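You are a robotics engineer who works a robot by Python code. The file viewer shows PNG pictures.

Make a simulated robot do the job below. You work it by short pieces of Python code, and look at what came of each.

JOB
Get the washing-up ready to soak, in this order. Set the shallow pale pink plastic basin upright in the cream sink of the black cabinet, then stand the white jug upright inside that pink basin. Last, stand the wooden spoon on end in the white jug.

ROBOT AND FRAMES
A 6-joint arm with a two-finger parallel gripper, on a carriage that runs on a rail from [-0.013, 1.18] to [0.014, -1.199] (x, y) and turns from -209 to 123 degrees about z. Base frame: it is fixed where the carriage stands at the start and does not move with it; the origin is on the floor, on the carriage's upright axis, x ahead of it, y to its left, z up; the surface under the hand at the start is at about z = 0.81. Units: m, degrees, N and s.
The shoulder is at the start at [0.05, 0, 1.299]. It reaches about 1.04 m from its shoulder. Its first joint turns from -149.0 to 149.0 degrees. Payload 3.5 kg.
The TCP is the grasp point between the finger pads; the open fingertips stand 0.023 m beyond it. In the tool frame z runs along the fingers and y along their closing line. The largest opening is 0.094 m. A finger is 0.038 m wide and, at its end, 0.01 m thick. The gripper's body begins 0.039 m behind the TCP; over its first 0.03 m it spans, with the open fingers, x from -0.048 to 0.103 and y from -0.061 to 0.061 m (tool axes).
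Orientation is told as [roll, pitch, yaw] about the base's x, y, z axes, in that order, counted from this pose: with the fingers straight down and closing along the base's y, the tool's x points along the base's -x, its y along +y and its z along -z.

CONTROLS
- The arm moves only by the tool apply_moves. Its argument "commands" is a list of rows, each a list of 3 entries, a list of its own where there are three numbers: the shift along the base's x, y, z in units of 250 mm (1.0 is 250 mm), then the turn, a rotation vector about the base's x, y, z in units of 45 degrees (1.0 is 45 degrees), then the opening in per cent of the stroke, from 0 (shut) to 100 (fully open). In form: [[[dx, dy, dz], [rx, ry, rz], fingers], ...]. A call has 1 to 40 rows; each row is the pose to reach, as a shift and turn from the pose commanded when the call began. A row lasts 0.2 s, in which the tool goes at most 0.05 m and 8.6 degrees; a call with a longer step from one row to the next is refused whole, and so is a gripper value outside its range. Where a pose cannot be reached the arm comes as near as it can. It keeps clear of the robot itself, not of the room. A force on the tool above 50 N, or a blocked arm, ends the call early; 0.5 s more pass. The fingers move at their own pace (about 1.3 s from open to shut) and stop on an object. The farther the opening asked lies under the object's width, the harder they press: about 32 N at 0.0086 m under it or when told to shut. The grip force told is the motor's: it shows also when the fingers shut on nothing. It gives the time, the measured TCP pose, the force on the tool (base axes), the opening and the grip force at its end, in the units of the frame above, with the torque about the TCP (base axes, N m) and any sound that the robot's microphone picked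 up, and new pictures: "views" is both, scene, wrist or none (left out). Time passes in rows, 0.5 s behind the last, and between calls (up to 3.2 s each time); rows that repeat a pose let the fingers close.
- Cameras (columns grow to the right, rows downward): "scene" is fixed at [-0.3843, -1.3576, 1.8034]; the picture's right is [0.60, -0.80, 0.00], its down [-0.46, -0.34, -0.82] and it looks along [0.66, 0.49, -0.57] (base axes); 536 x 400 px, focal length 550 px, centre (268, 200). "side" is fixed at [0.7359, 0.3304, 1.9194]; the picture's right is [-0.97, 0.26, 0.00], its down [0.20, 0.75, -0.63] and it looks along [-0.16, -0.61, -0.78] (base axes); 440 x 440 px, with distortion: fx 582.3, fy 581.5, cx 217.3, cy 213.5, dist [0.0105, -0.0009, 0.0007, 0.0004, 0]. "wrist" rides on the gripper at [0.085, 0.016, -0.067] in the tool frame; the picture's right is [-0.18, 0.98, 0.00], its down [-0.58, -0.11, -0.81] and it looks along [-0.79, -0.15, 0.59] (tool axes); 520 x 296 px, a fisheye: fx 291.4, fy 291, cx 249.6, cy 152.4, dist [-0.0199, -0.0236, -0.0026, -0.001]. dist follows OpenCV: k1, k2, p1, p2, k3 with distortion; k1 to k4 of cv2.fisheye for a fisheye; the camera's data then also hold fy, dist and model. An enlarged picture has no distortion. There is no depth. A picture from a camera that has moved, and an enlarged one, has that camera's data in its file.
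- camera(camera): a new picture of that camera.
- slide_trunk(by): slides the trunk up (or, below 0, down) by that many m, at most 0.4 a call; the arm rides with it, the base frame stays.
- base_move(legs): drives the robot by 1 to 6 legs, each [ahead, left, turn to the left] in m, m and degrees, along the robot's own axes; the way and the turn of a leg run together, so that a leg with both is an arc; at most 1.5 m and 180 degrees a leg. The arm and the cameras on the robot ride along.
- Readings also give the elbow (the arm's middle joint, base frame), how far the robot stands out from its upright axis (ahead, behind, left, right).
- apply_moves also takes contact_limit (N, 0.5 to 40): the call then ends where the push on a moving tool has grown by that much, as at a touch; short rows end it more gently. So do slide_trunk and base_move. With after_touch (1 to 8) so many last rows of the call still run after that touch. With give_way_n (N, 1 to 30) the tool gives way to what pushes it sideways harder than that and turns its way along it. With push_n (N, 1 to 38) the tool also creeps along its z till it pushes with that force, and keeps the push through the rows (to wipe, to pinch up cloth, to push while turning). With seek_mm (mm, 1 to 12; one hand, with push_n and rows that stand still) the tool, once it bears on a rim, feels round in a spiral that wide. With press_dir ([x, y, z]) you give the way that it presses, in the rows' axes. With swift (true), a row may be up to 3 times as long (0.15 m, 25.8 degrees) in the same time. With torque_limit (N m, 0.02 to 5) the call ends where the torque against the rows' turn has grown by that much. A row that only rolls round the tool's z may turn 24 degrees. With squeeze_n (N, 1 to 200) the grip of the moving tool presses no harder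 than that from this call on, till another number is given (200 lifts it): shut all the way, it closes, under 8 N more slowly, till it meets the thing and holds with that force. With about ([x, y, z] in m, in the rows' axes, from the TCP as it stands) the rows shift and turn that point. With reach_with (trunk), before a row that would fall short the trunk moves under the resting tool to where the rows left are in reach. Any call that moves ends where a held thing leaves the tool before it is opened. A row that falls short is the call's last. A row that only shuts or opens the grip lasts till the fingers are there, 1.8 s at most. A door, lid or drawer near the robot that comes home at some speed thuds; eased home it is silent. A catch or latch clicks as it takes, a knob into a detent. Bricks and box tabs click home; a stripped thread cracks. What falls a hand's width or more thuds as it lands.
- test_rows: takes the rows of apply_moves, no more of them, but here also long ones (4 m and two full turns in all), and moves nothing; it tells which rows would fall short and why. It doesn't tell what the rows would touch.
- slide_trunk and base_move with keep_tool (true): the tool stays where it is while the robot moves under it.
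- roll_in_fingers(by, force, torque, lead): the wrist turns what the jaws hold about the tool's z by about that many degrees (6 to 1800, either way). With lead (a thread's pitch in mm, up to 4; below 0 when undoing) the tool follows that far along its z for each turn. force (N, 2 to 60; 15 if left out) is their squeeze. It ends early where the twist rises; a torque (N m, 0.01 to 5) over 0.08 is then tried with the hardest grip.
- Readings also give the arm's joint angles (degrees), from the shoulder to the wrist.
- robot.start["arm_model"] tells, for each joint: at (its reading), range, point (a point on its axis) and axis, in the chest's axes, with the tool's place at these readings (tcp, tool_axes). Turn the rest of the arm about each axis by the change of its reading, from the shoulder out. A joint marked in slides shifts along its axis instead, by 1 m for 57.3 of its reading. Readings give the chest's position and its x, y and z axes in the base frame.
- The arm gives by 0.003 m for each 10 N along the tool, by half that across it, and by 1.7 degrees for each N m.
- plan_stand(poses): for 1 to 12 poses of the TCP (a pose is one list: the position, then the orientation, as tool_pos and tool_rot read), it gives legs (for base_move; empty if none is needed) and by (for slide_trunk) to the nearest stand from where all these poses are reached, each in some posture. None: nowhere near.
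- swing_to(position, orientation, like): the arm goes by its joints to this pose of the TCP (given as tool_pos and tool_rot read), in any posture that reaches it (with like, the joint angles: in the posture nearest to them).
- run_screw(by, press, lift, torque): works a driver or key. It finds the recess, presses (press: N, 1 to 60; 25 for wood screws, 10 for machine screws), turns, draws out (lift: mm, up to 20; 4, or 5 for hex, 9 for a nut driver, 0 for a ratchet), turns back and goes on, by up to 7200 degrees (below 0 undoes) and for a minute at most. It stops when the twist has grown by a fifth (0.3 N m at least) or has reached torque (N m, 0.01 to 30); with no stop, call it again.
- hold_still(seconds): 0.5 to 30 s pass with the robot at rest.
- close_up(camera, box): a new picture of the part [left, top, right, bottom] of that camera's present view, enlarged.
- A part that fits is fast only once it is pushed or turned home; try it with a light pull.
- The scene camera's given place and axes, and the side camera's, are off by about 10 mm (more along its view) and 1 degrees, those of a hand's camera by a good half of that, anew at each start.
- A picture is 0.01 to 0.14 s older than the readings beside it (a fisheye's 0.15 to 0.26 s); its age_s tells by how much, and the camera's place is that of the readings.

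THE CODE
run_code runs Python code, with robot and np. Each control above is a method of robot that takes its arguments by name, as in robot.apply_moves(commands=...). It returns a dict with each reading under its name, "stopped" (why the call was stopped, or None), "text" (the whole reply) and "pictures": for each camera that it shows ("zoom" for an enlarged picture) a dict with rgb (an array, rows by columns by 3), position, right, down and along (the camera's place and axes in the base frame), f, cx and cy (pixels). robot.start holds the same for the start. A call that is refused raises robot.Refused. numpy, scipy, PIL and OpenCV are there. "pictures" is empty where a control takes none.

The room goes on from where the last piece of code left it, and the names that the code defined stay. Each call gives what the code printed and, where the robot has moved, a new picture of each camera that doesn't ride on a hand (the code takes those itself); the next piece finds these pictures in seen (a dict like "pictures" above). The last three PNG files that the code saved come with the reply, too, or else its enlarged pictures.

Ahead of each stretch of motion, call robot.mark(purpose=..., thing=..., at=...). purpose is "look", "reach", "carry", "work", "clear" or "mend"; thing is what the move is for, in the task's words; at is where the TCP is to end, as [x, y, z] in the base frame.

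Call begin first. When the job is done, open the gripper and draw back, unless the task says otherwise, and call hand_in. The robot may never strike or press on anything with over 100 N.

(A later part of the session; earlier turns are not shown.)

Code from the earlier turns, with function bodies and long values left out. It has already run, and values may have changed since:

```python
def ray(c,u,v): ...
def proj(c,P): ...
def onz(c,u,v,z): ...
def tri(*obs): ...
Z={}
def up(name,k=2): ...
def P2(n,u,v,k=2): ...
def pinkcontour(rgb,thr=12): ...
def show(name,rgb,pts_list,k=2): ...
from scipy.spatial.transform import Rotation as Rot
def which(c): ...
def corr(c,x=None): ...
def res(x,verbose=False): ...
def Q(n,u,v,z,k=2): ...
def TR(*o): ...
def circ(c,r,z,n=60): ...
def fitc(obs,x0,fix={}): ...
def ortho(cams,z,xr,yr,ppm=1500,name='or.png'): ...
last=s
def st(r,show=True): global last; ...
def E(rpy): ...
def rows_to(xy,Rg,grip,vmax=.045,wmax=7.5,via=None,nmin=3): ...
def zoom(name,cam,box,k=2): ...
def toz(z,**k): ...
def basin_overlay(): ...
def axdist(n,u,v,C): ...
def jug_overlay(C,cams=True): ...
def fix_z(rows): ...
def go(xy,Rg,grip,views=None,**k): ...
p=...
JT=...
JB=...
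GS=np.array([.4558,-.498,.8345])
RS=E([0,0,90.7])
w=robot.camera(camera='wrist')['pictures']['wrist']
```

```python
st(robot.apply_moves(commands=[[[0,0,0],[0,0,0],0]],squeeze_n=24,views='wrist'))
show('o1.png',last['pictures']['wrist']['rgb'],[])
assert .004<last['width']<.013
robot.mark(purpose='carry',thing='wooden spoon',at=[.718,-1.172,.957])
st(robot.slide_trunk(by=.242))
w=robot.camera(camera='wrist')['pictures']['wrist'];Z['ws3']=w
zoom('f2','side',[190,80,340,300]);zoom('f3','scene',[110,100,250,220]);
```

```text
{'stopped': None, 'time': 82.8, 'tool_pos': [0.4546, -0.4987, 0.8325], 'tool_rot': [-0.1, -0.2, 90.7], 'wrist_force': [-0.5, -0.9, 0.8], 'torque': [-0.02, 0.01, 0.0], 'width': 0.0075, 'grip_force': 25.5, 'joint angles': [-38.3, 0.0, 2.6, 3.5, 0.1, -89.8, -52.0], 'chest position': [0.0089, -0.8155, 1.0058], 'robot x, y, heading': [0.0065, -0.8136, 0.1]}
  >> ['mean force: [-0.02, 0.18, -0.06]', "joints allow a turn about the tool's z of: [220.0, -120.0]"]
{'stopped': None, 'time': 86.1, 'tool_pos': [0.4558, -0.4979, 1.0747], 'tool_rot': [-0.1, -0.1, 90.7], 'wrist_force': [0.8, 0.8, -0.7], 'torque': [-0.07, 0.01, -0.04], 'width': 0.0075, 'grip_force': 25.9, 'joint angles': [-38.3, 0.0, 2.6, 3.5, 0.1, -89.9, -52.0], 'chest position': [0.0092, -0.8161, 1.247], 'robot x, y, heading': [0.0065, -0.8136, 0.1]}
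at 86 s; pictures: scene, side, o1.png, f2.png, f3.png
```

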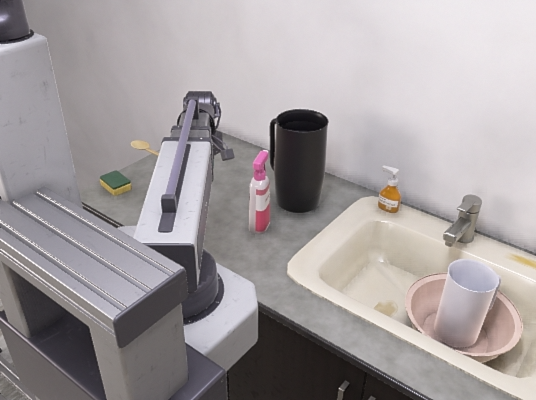

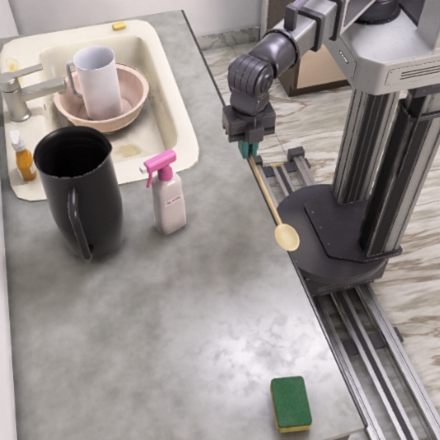

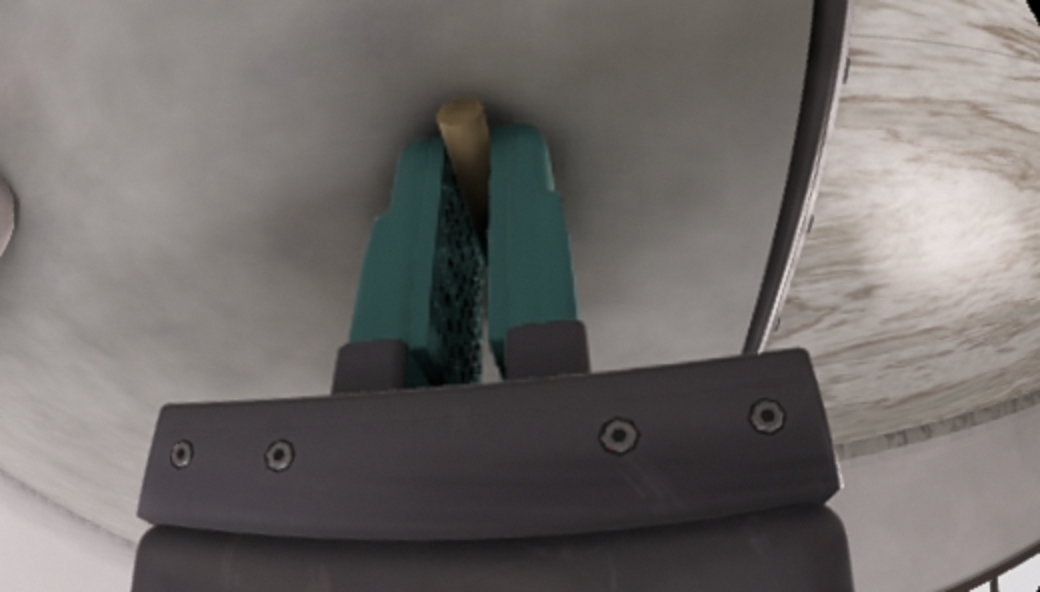

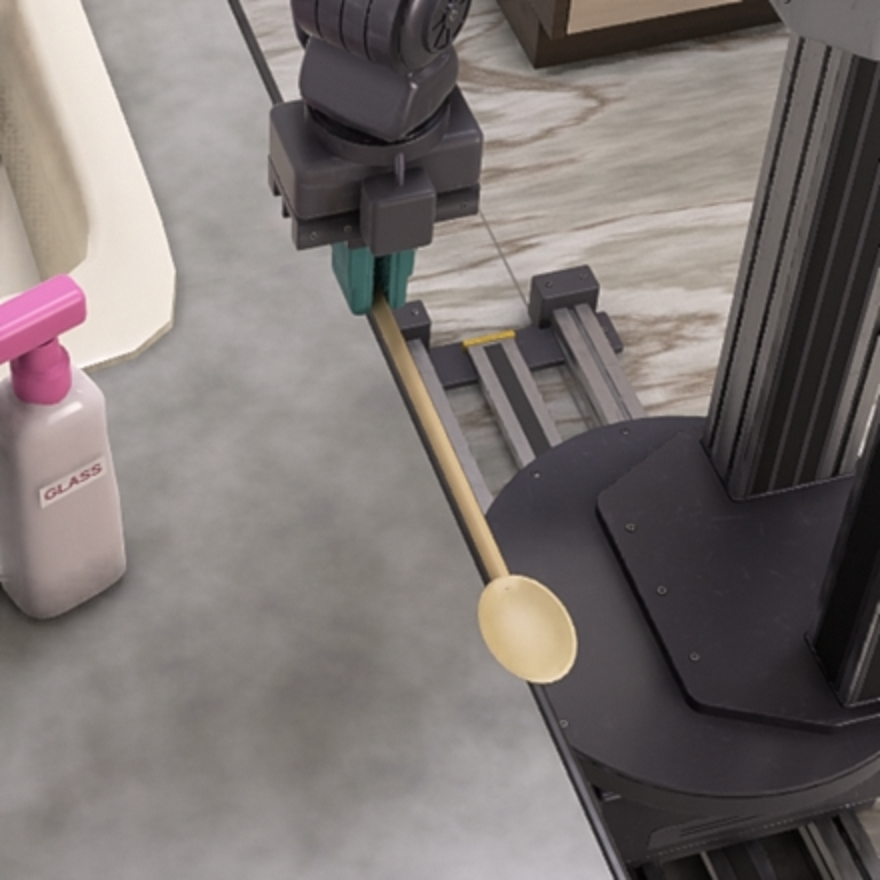

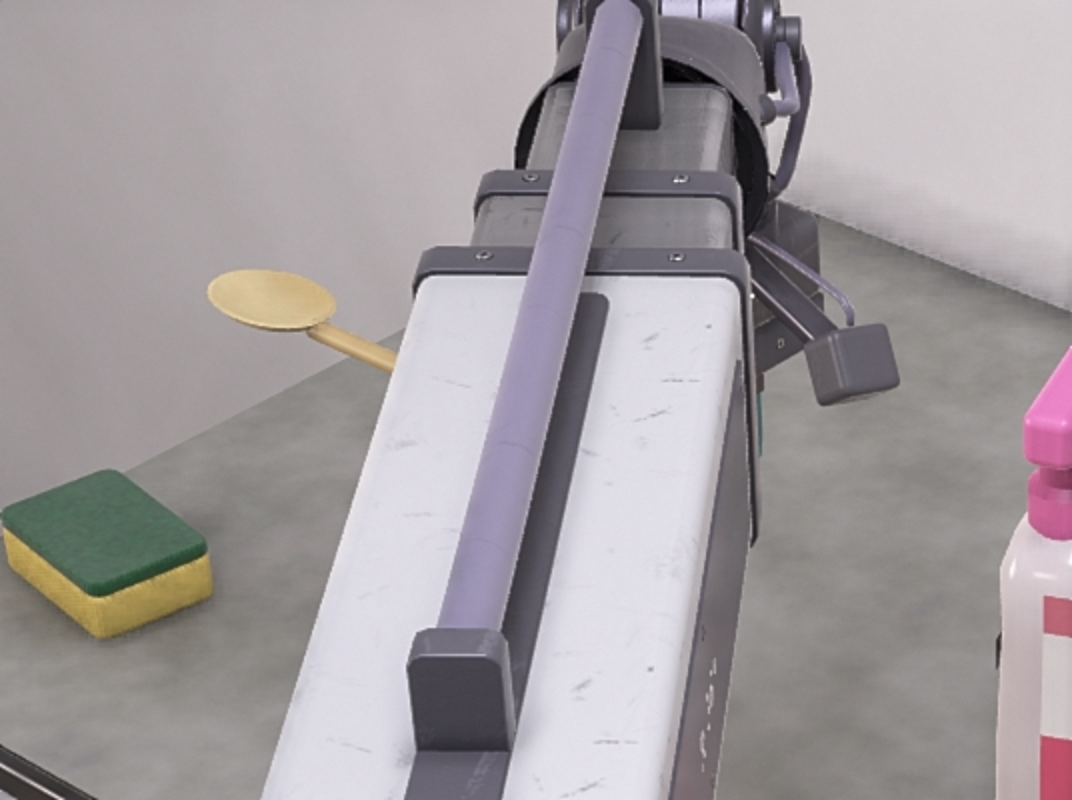

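```python
bowl,e=TR(P2('f2',527,628),P2('f3',271,299));p0=np.array(last['tool_pos']);Ra=E(last['tool_rot']);print(bowl-p0,e)
end_l=Ra.inv().apply([0.0003,-.0255,-.0173]);bowl_l=Ra.inv().apply(bowl-p0);tip_l=bowl_l+Ra.inv().apply([0,.032,0])
RP=E([-73,0,0])*E([0,0,90])
print('tip',RP.apply(tip_l),'end',RP.apply(end_l))
tipxy=np.array([.719,-1.1345+.031])
tg=tipxy-RP.apply(tip_l)[:2];zf=.694-RP.apply(tip_l)[2];print(tg,zf)
a=np.array([*tg,zf])+RP.apply(tip_l);b=np.array([*tg,zf])+RP.apply(end_l);print('at rim',a+(b-a)*(.893-a[2])/(b[2]-a[2])-JT[0][:3])
rows=rows_to(tg,RP,0,vmax=.046,via=(.46,-.90));print(len(rows))
for sh,rv,g in rows:
    p=p0+np.array(sh)*.25;R=Rot.from_rotvec(np.radians(np.array(rv)*45))*Ra
    pts=np.linspace(p+R.apply(end_l),p+R.apply(tip_l),20)
    d=np.linalg.norm(np.maximum(0,np.maximum(np.array([.585,-.575,0])-pts,pts-np.array([.69,-.505,1.05]))),axis=1).min()
    print(p,pts[-1],'%.3f'%d)
rowsP=fix_z(rows)
```

```text
[-0.0034  0.2372 -0.014 ] [6.580891417132008e-05, 6.58089141712714e-05]
tip [-0.0001  0.0649 -0.2617] end [-0.     -0.024   0.0194]
[ 0.7191 -1.1684] 0.9556764124408226
at rim [ 0.0008 -0.0312 -0.    ]
26
[ 0.4558 -0.5023  1.0747] [ 0.4525 -0.2332  1.0593] 0.129
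[ 0.456  -0.515   1.0747] [ 0.4527 -0.2462  1.055 ] 0.129
[ 0.4565 -0.5352  1.0749] [ 0.4533 -0.2669  1.0483] 0.128
[ 0.4575 -0.5619  1.0752] [ 0.4543 -0.2947  1.0395] 0.128
[ 0.4591 -0.594   1.076 ] [ 0.4561 -0.3285  1.029 ] 0.126
[ 0.4618 -0.6306  1.0772] [ 0.4589 -0.3678  1.0172] 0.124
[ 0.4657 -0.6706  1.0791] [ 0.4629 -0.4115  1.0047] 0.120
[ 0.471  -0.713   1.0817] [ 0.4684 -0.4588  0.9918] 0.115
[ 0.478  -0.7568  1.0852] [ 0.4755 -0.5089  0.9791] 0.109
[ 0.4867 -0.801   1.0896] [ 0.4845 -0.5609  0.9668] 0.100
[ 0.4973 -0.8447  1.0949] [ 0.4953 -0.614   0.9555] 0.098
[ 0.5098 -0.8872  1.1012] [ 0.508  -0.6672  0.9454] 0.120
[ 0.5241 -0.9277  1.1083] [ 0.5225 -0.7197  0.9368] 0.158
[ 0.5401 -0.9657  1.1162] [ 0.5387 -0.7709  0.9299] 0.201
[ 0.5576 -1.0008  1.1247] [ 0.5564 -0.82    0.9247] 0.247
[ 0.5762 -1.0325  1.1336] [ 0.5752 -0.8663  0.9213] 0.291
[ 0.5956 -1.0607  1.1427] [ 0.5947 -0.9093  0.9195] 0.334
[ 0.6154 -1.0852  1.1518] [ 0.6147 -0.9487  0.9193] 0.374
[ 0.635  -1.1063  1.1606] [ 0.6344 -0.984   0.9203] 0.409
[ 0.6539 -1.1238  1.1689] [ 0.6534 -1.0149  0.9223] 0.440
[ 0.6715 -1.1381  1.1765] [ 0.6712 -1.0415  0.9249] 0.466
[ 0.6872 -1.1493  1.1832] [ 0.6869 -1.0634  0.9277] 0.488
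[ 0.7004 -1.1578  1.1887] [ 0.7002 -1.0807  0.9304] 0.506
[ 0.7105 -1.1637  1.1929] [ 0.7103 -1.0932  0.9327] 0.519
[ 0.7169 -1.1672  1.1955] [ 0.7168 -1.1009  0.9342] 0.527
[ 0.7191 -1.1684  1.1964] [ 0.719  -1.1035  0.9347] 0.529
dz window [-0.0015 -0.001  -0.0005 -0.      0.0005]
at 86 s; pictures: scene, side
```

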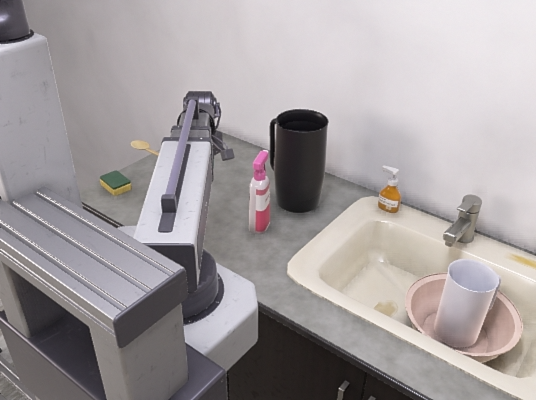

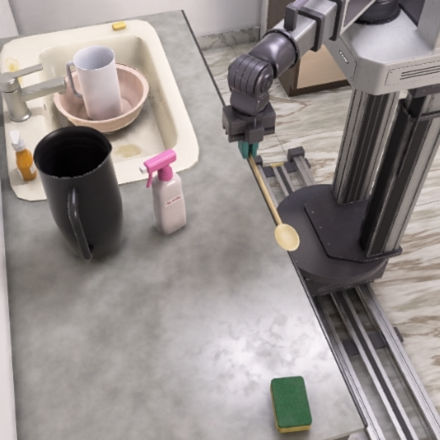

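```python
RP=E([-70.5,0,0])*E([0,0,90])
tg=tipxy-RP.apply(tip_l)[:2];zf=.694-RP.apply(tip_l)[2];print(tg,zf)
robot.mark(purpose='carry',thing='wooden spoon',at=[tg[0],tg[1],zf])
go(tg,RP,0,vmax=.046,via=(.47,-.89))
p=np.array(last['tool_pos']);R=E(last['tool_rot'])
print('tip',p+R.apply(tip_l),'bowl',p+R.apply(bowl_l))
for n,cam,box in [('f2','side',[30,0,160,130]),('f3','scene',[400,160,536,320])]:
    z=zoom(n,cam,box);show(n+'.png',z['rgb'],[proj(corr(z),[p+R.apply(tip_l),p+R.apply(bowl_l)]),proj(corr(z),circ(JT[0],.0597,JT[0][2],20))])
```

```text
[ 0.7191 -1.1798] 0.9525954481018674
dz window [-0.0015 -0.001  -0.0005 -0.      0.0005]
{'stopped': None, 'time': 91.9, 'tool_pos': [0.7192, -1.1798, 1.1895], 'tool_rot': [0.7, 70.5, 90.2], 'wrist_force': [-0.3, 0.6, -0.1], 'torque': [0.01, -0.01, 0.0], 'width': 0.0075, 'grip_force': 25.5, 'joint angles': [17.4, 0.0, 8.0, 8.7, -69.7, -74.4, -95.9], 'chest position': [0.0092, -0.8162, 1.2475], 'robot x, y, heading': [0.0065, -0.8136, 0.1]}
  >> ["joints allow a turn about the tool's z of: [260.0, -70.0]"]
tip [ 0.7186 -1.1035  0.9309] bowl [ 0.7183 -1.1141  0.9611]
at 92 s; pictures: scene, side, f2.png, f3.png
```

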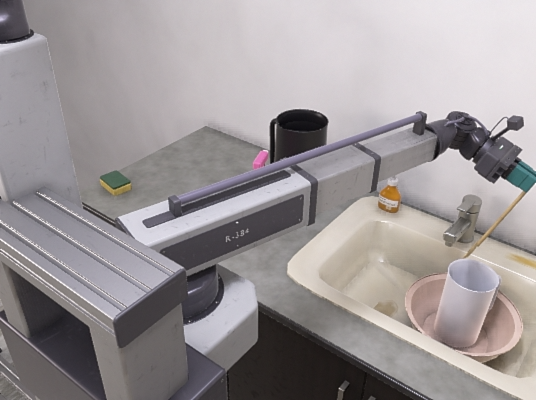

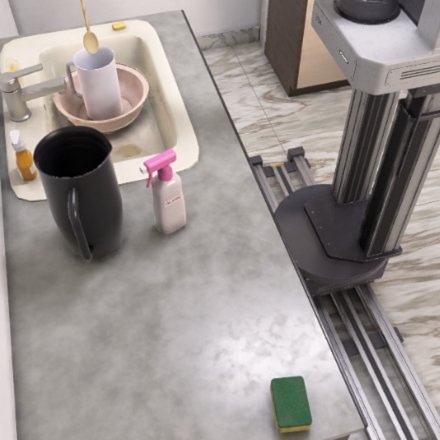

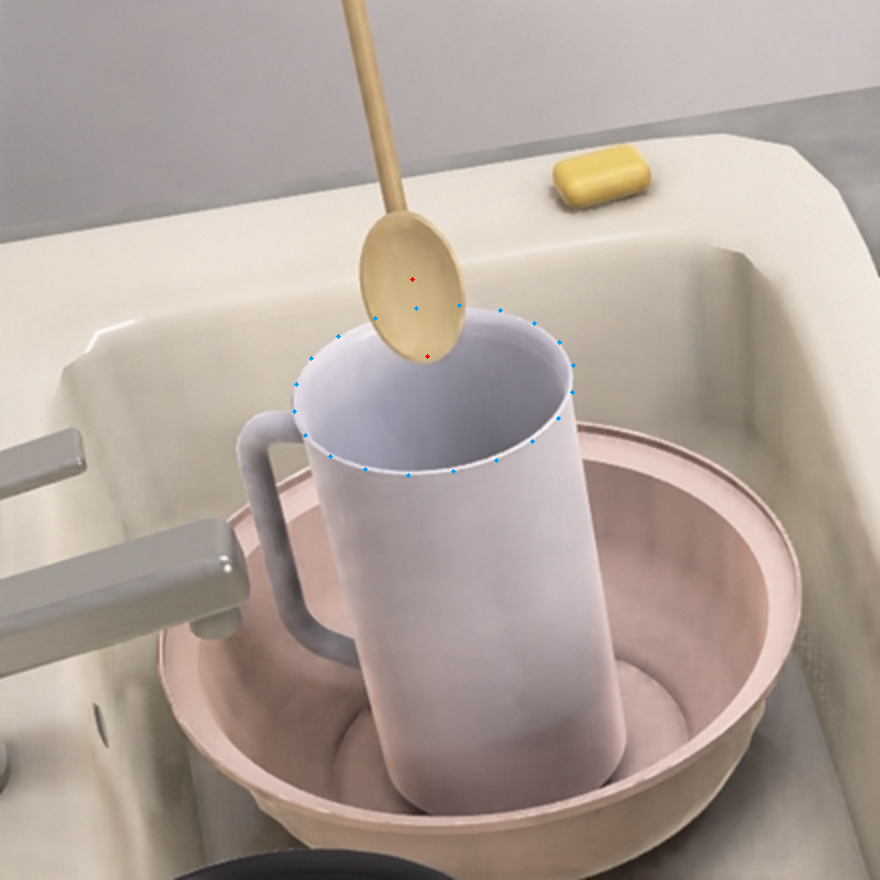

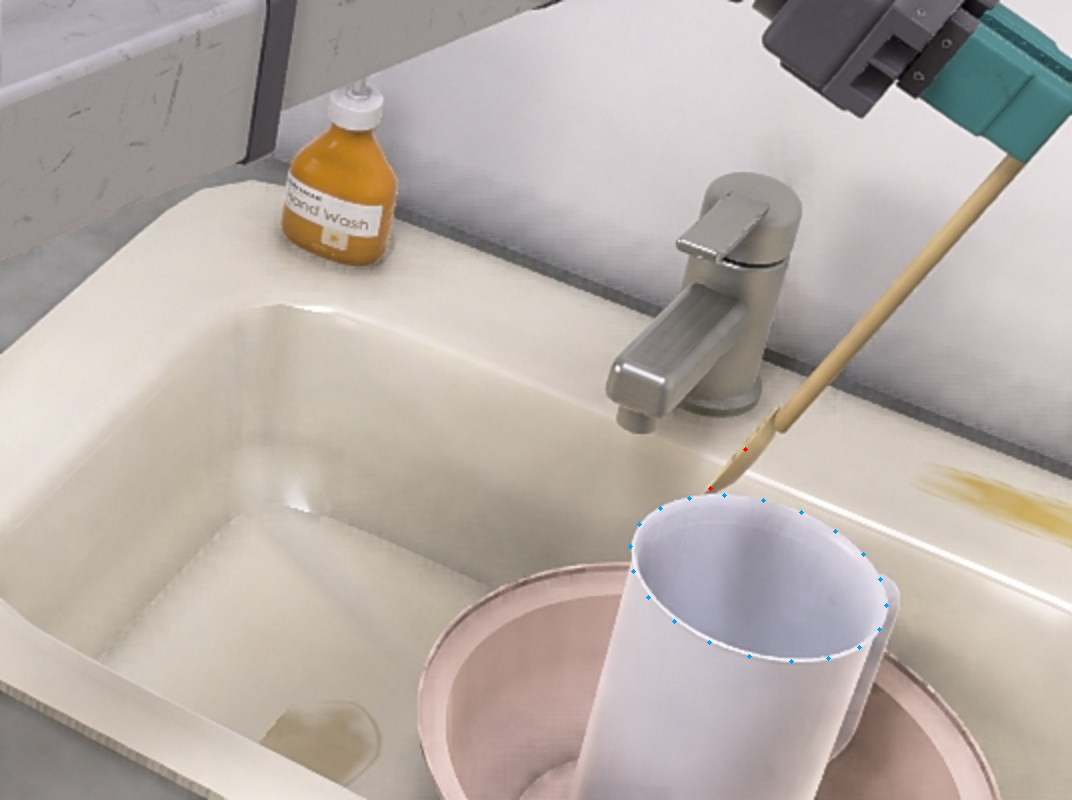

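```python
toz(.982)
assert last['stopped'] is None
toz(.952,contact_limit=1.5)
p=np.array(last['tool_pos']);R=E(last['tool_rot']);print('tip',p+R.apply(tip_l))
zoom('f2','side',[30,0,160,130]);zoom('f3','scene',[400,200,536,360])
w=robot.camera(camera='wrist')['pictures']['wrist'];show('o1.png',w['rgb'],[proj(corr(w),circ(JT[0],.0597,JT[0][2],40))])
```

```text
{'stopped': None, 'time': 94.8, 'tool_pos': [0.719, -1.1793, 0.9817], 'tool_rot': [0.7, 70.6, 90.2], 'wrist_force': [-0.7, 0.6, -1.0], 'torque': [-0.01, -0.01, 0.02], 'width': 0.0075, 'grip_force': 25.7, 'joint angles': [17.3, 0.0, 7.9, 8.7, -69.8, -74.4, -95.9], 'chest position': [0.0099, -0.8157, 1.0405], 'robot x, y, heading': [0.0065, -0.8136, 0.1]}
{'stopped': 'the force on the tool changed by as much as was asked; the commanded pose is now the measured one', 'time': 97.5, 'tool_pos': [0.7189, -1.1799, 0.9525], 'tool_rot': [0.6, 70.5, 90.1], 'wrist_force': [0.4, -0.8, 4.0], 'torque': [0.1, -0.01, -0.02], 'width': 0.0075, 'grip_force': 25.6, 'joint angles': [17.4, 0.0, 8.0, 8.7, -69.6, -74.4, -95.9], 'chest position': [0.0086, -0.8161, 1.0101], 'robot x, y, heading': [0.0065, -0.8136, 0.1]}
  >> ['stopped: the force on the tool changed by as much as was asked; the commanded pose is now the measured one']
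tip [ 0.7185 -1.1036  0.6939]
at 98 s; pictures: scene, side, f2.png, f3.png, o1.png
```

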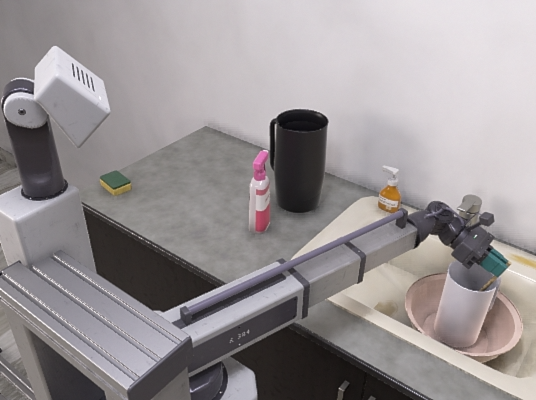

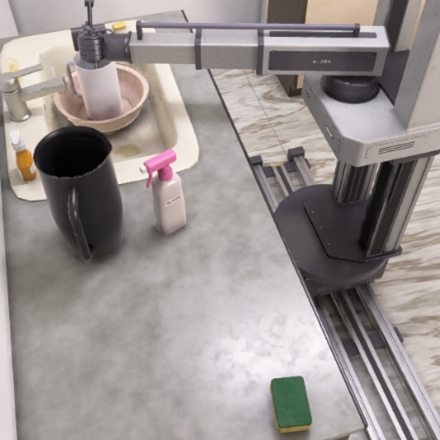

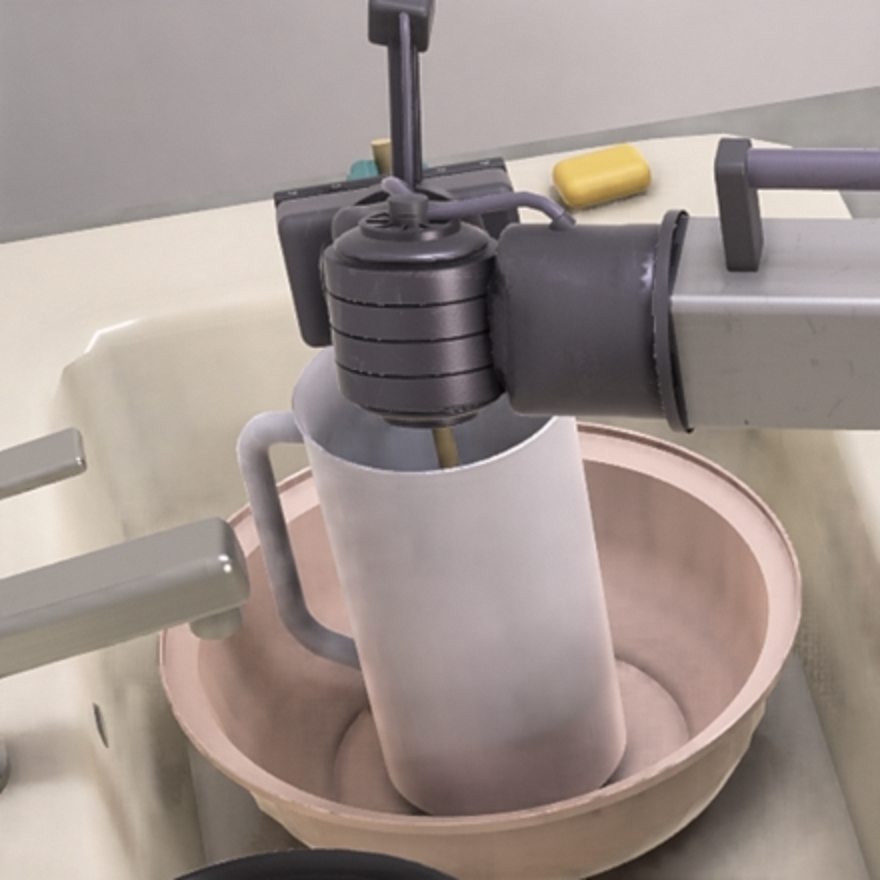

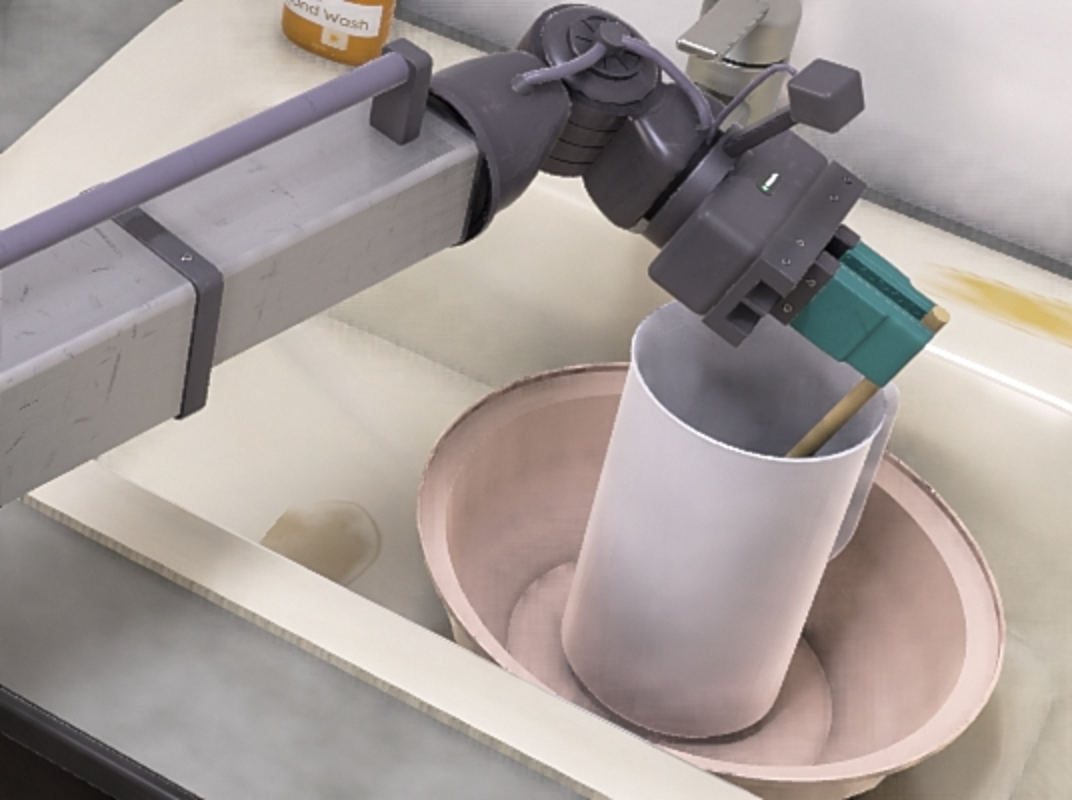

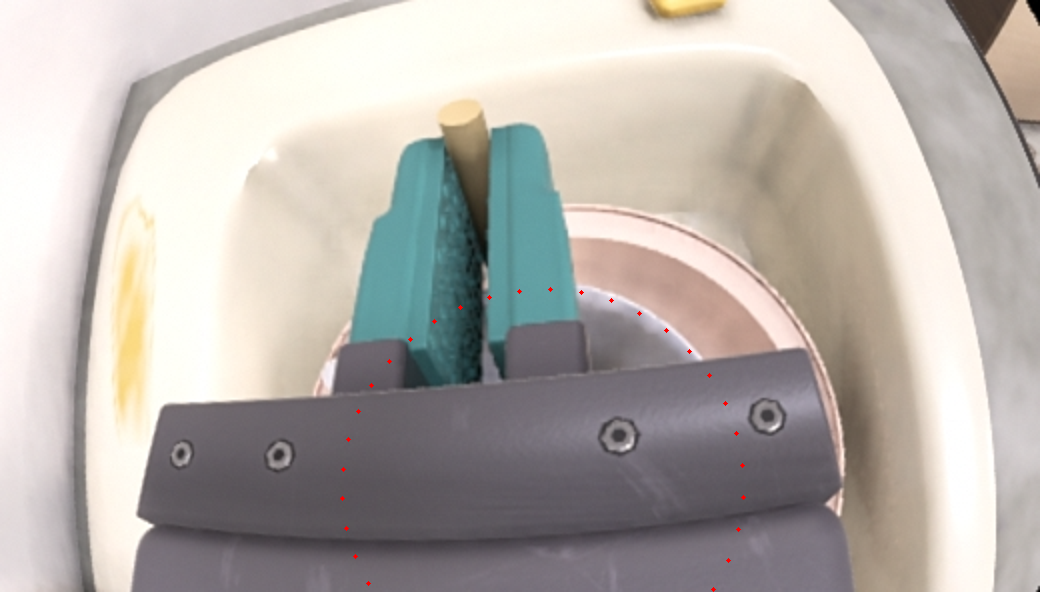

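```python
p=last['tool_pos']
robot.mark(purpose='clear',thing='wooden spoon',at=[p[0],p[1],p[2]+.2])
st(robot.apply_moves(commands=[[[0,0,0],[0,0,0],100]],views='wrist'))
show('o1.png',last['pictures']['wrist']['rgb'],[])
assert last['width']>.08
st(robot.slide_trunk(by=.2))
zoom('f2','side',[30,0,170,140]);zoom('f3','scene',[390,200,536,380]);
```

```text
{'stopped': None, 'time': 100.3, 'tool_pos': [0.7194, -1.1801, 0.9524], 'tool_rot': [0.4, 70.4, 89.9], 'wrist_force': [0.3, -1.0, 0.3], 'torque': [-0.03, 0.03, 0.01], 'width': 0.0938, 'grip_force': 0.1, 'joint angles': [17.4, 0.0, 8.0, 8.7, -69.7, -74.4, -95.8], 'chest position': [0.0089, -0.8162, 1.01], 'robot x, y, heading': [0.0065, -0.8136, 0.1]}
  >> ['mean force: [0.02, -0.22, 1.0]', "joints allow a turn about the tool's z of: [260.0, -70.0]"]
{'stopped': None, 'time': 103.1, 'tool_pos': [0.7188, -1.1801, 1.1529], 'tool_rot': [0.4, 70.3, 89.9], 'wrist_force': [-0.2, -1.0, -0.3], 'torque': [0.03, 0.0, 0.02], 'width': 0.0938, 'grip_force': 0.0, 'joint angles': [17.3, 0.0, 8.0, 8.7, -69.5, -74.4, -95.9], 'chest position': [0.0096, -0.8157, 1.2113], 'robot x, y, heading': [0.0065, -0.8136, 0.1]}
at 103 s; pictures: scene, side, o1.png, f2.png, f3.png
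```

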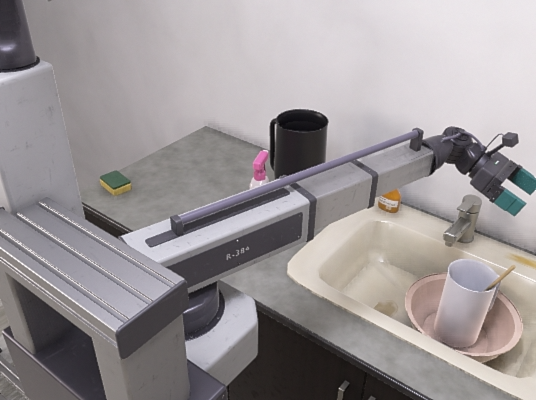

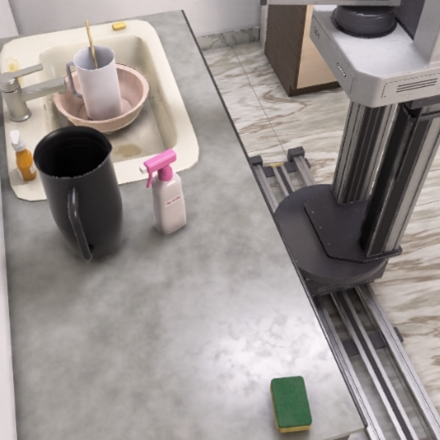

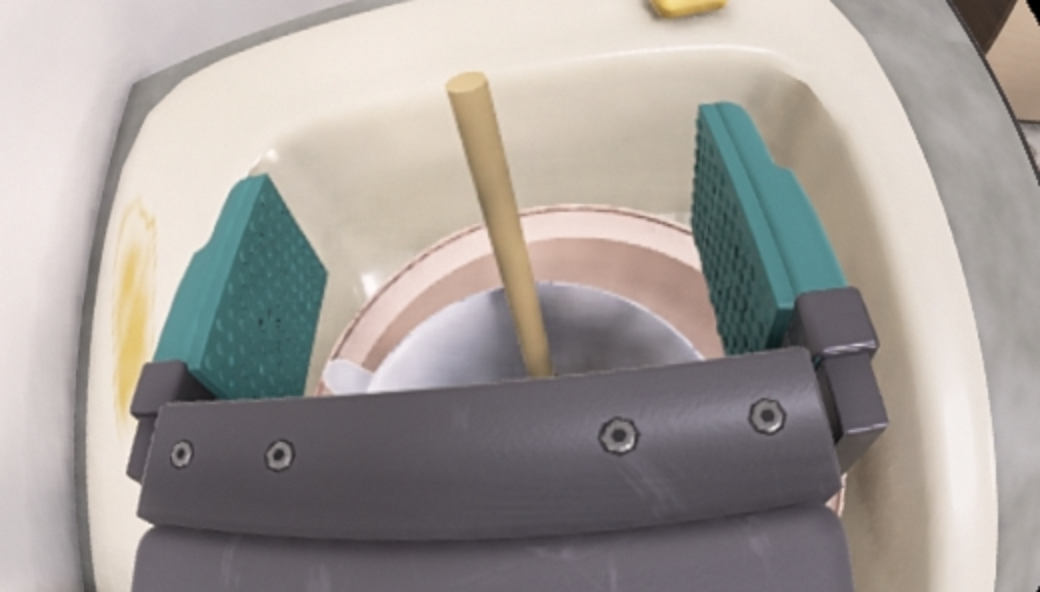

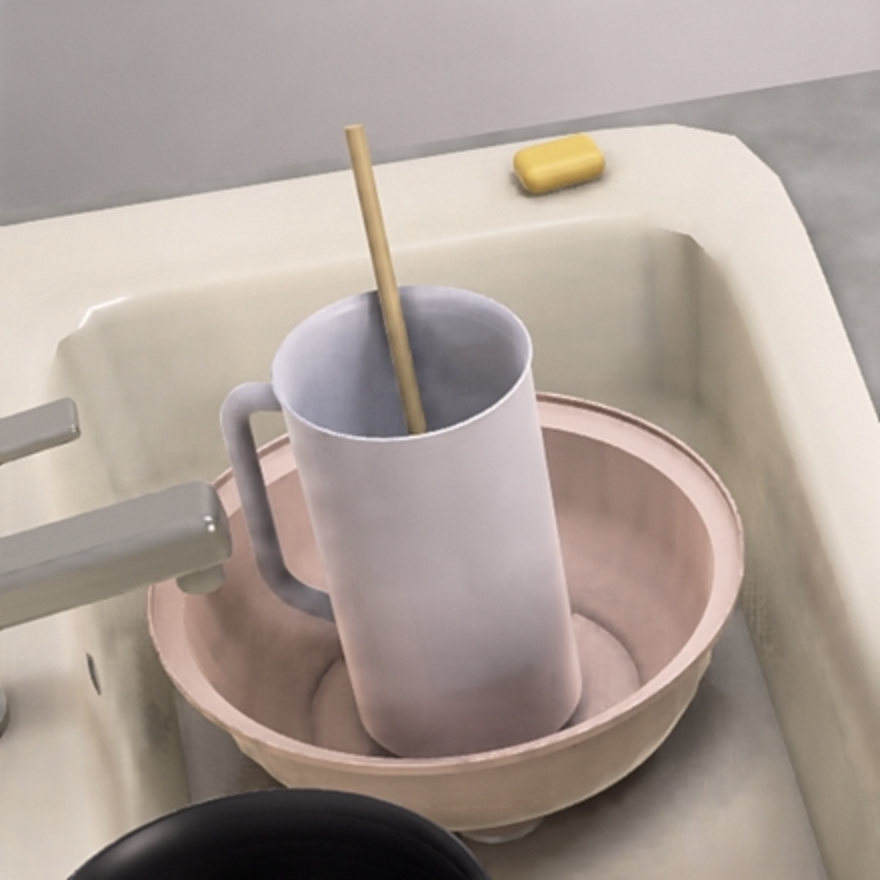

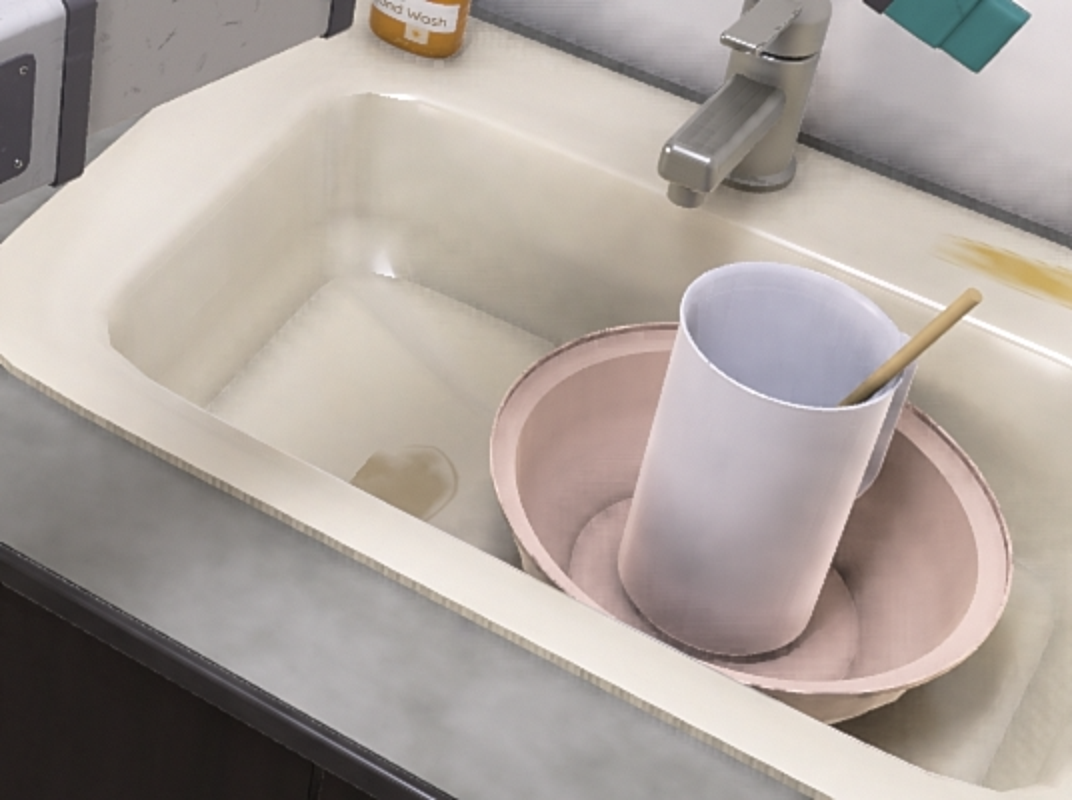

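```python
e,err=TR(P2('f2',353,127),P2('f3',975,295));d=e-np.array([.7185,-1.1036,.693]);print(e,err,np.degrees(np.arctan2(np.hypot(*d[:2]),d[2])),np.linalg.norm(d))
st(robot.hold_still(seconds=1),False)
z=robot.close_up(camera='scene',box=[390,200,536,380])['pictures']['zoom']
print('changed px',(np.abs(z['rgb'].astype(float)-Z['f3']['rgb']).max(2)>40).sum())
```

```text
[ 0.7186 -1.2156  0.9649] [0.00013969293742571725, 0.0001396929374258082] 22.384414693747512 0.29405880393273465
  >> ['mean force: [0.1, 0.07, 0.0]']
changed px 28
at 104 s; pictures: scene, side, 303_zoom.png
```

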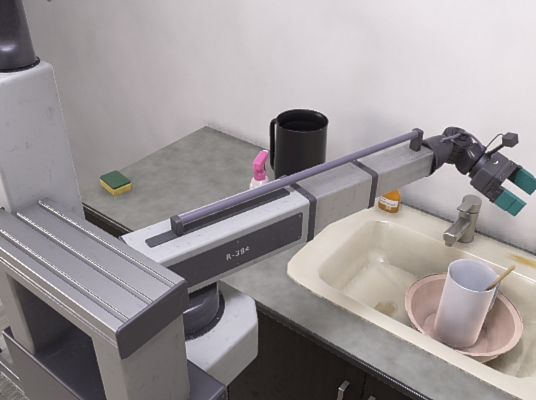

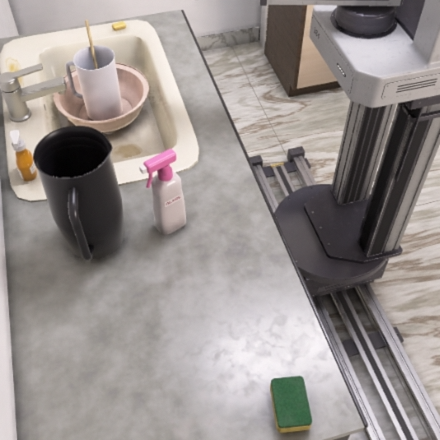

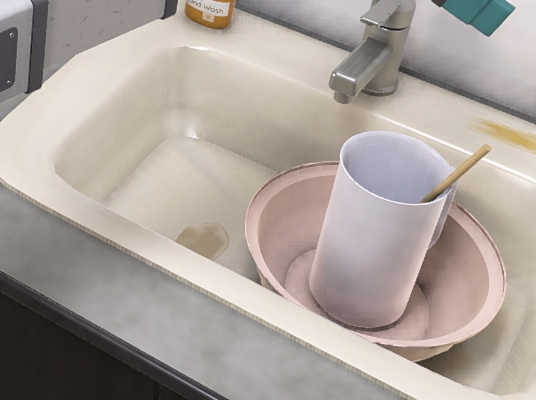

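Request:
hand_in()

```text
Handed in.
```

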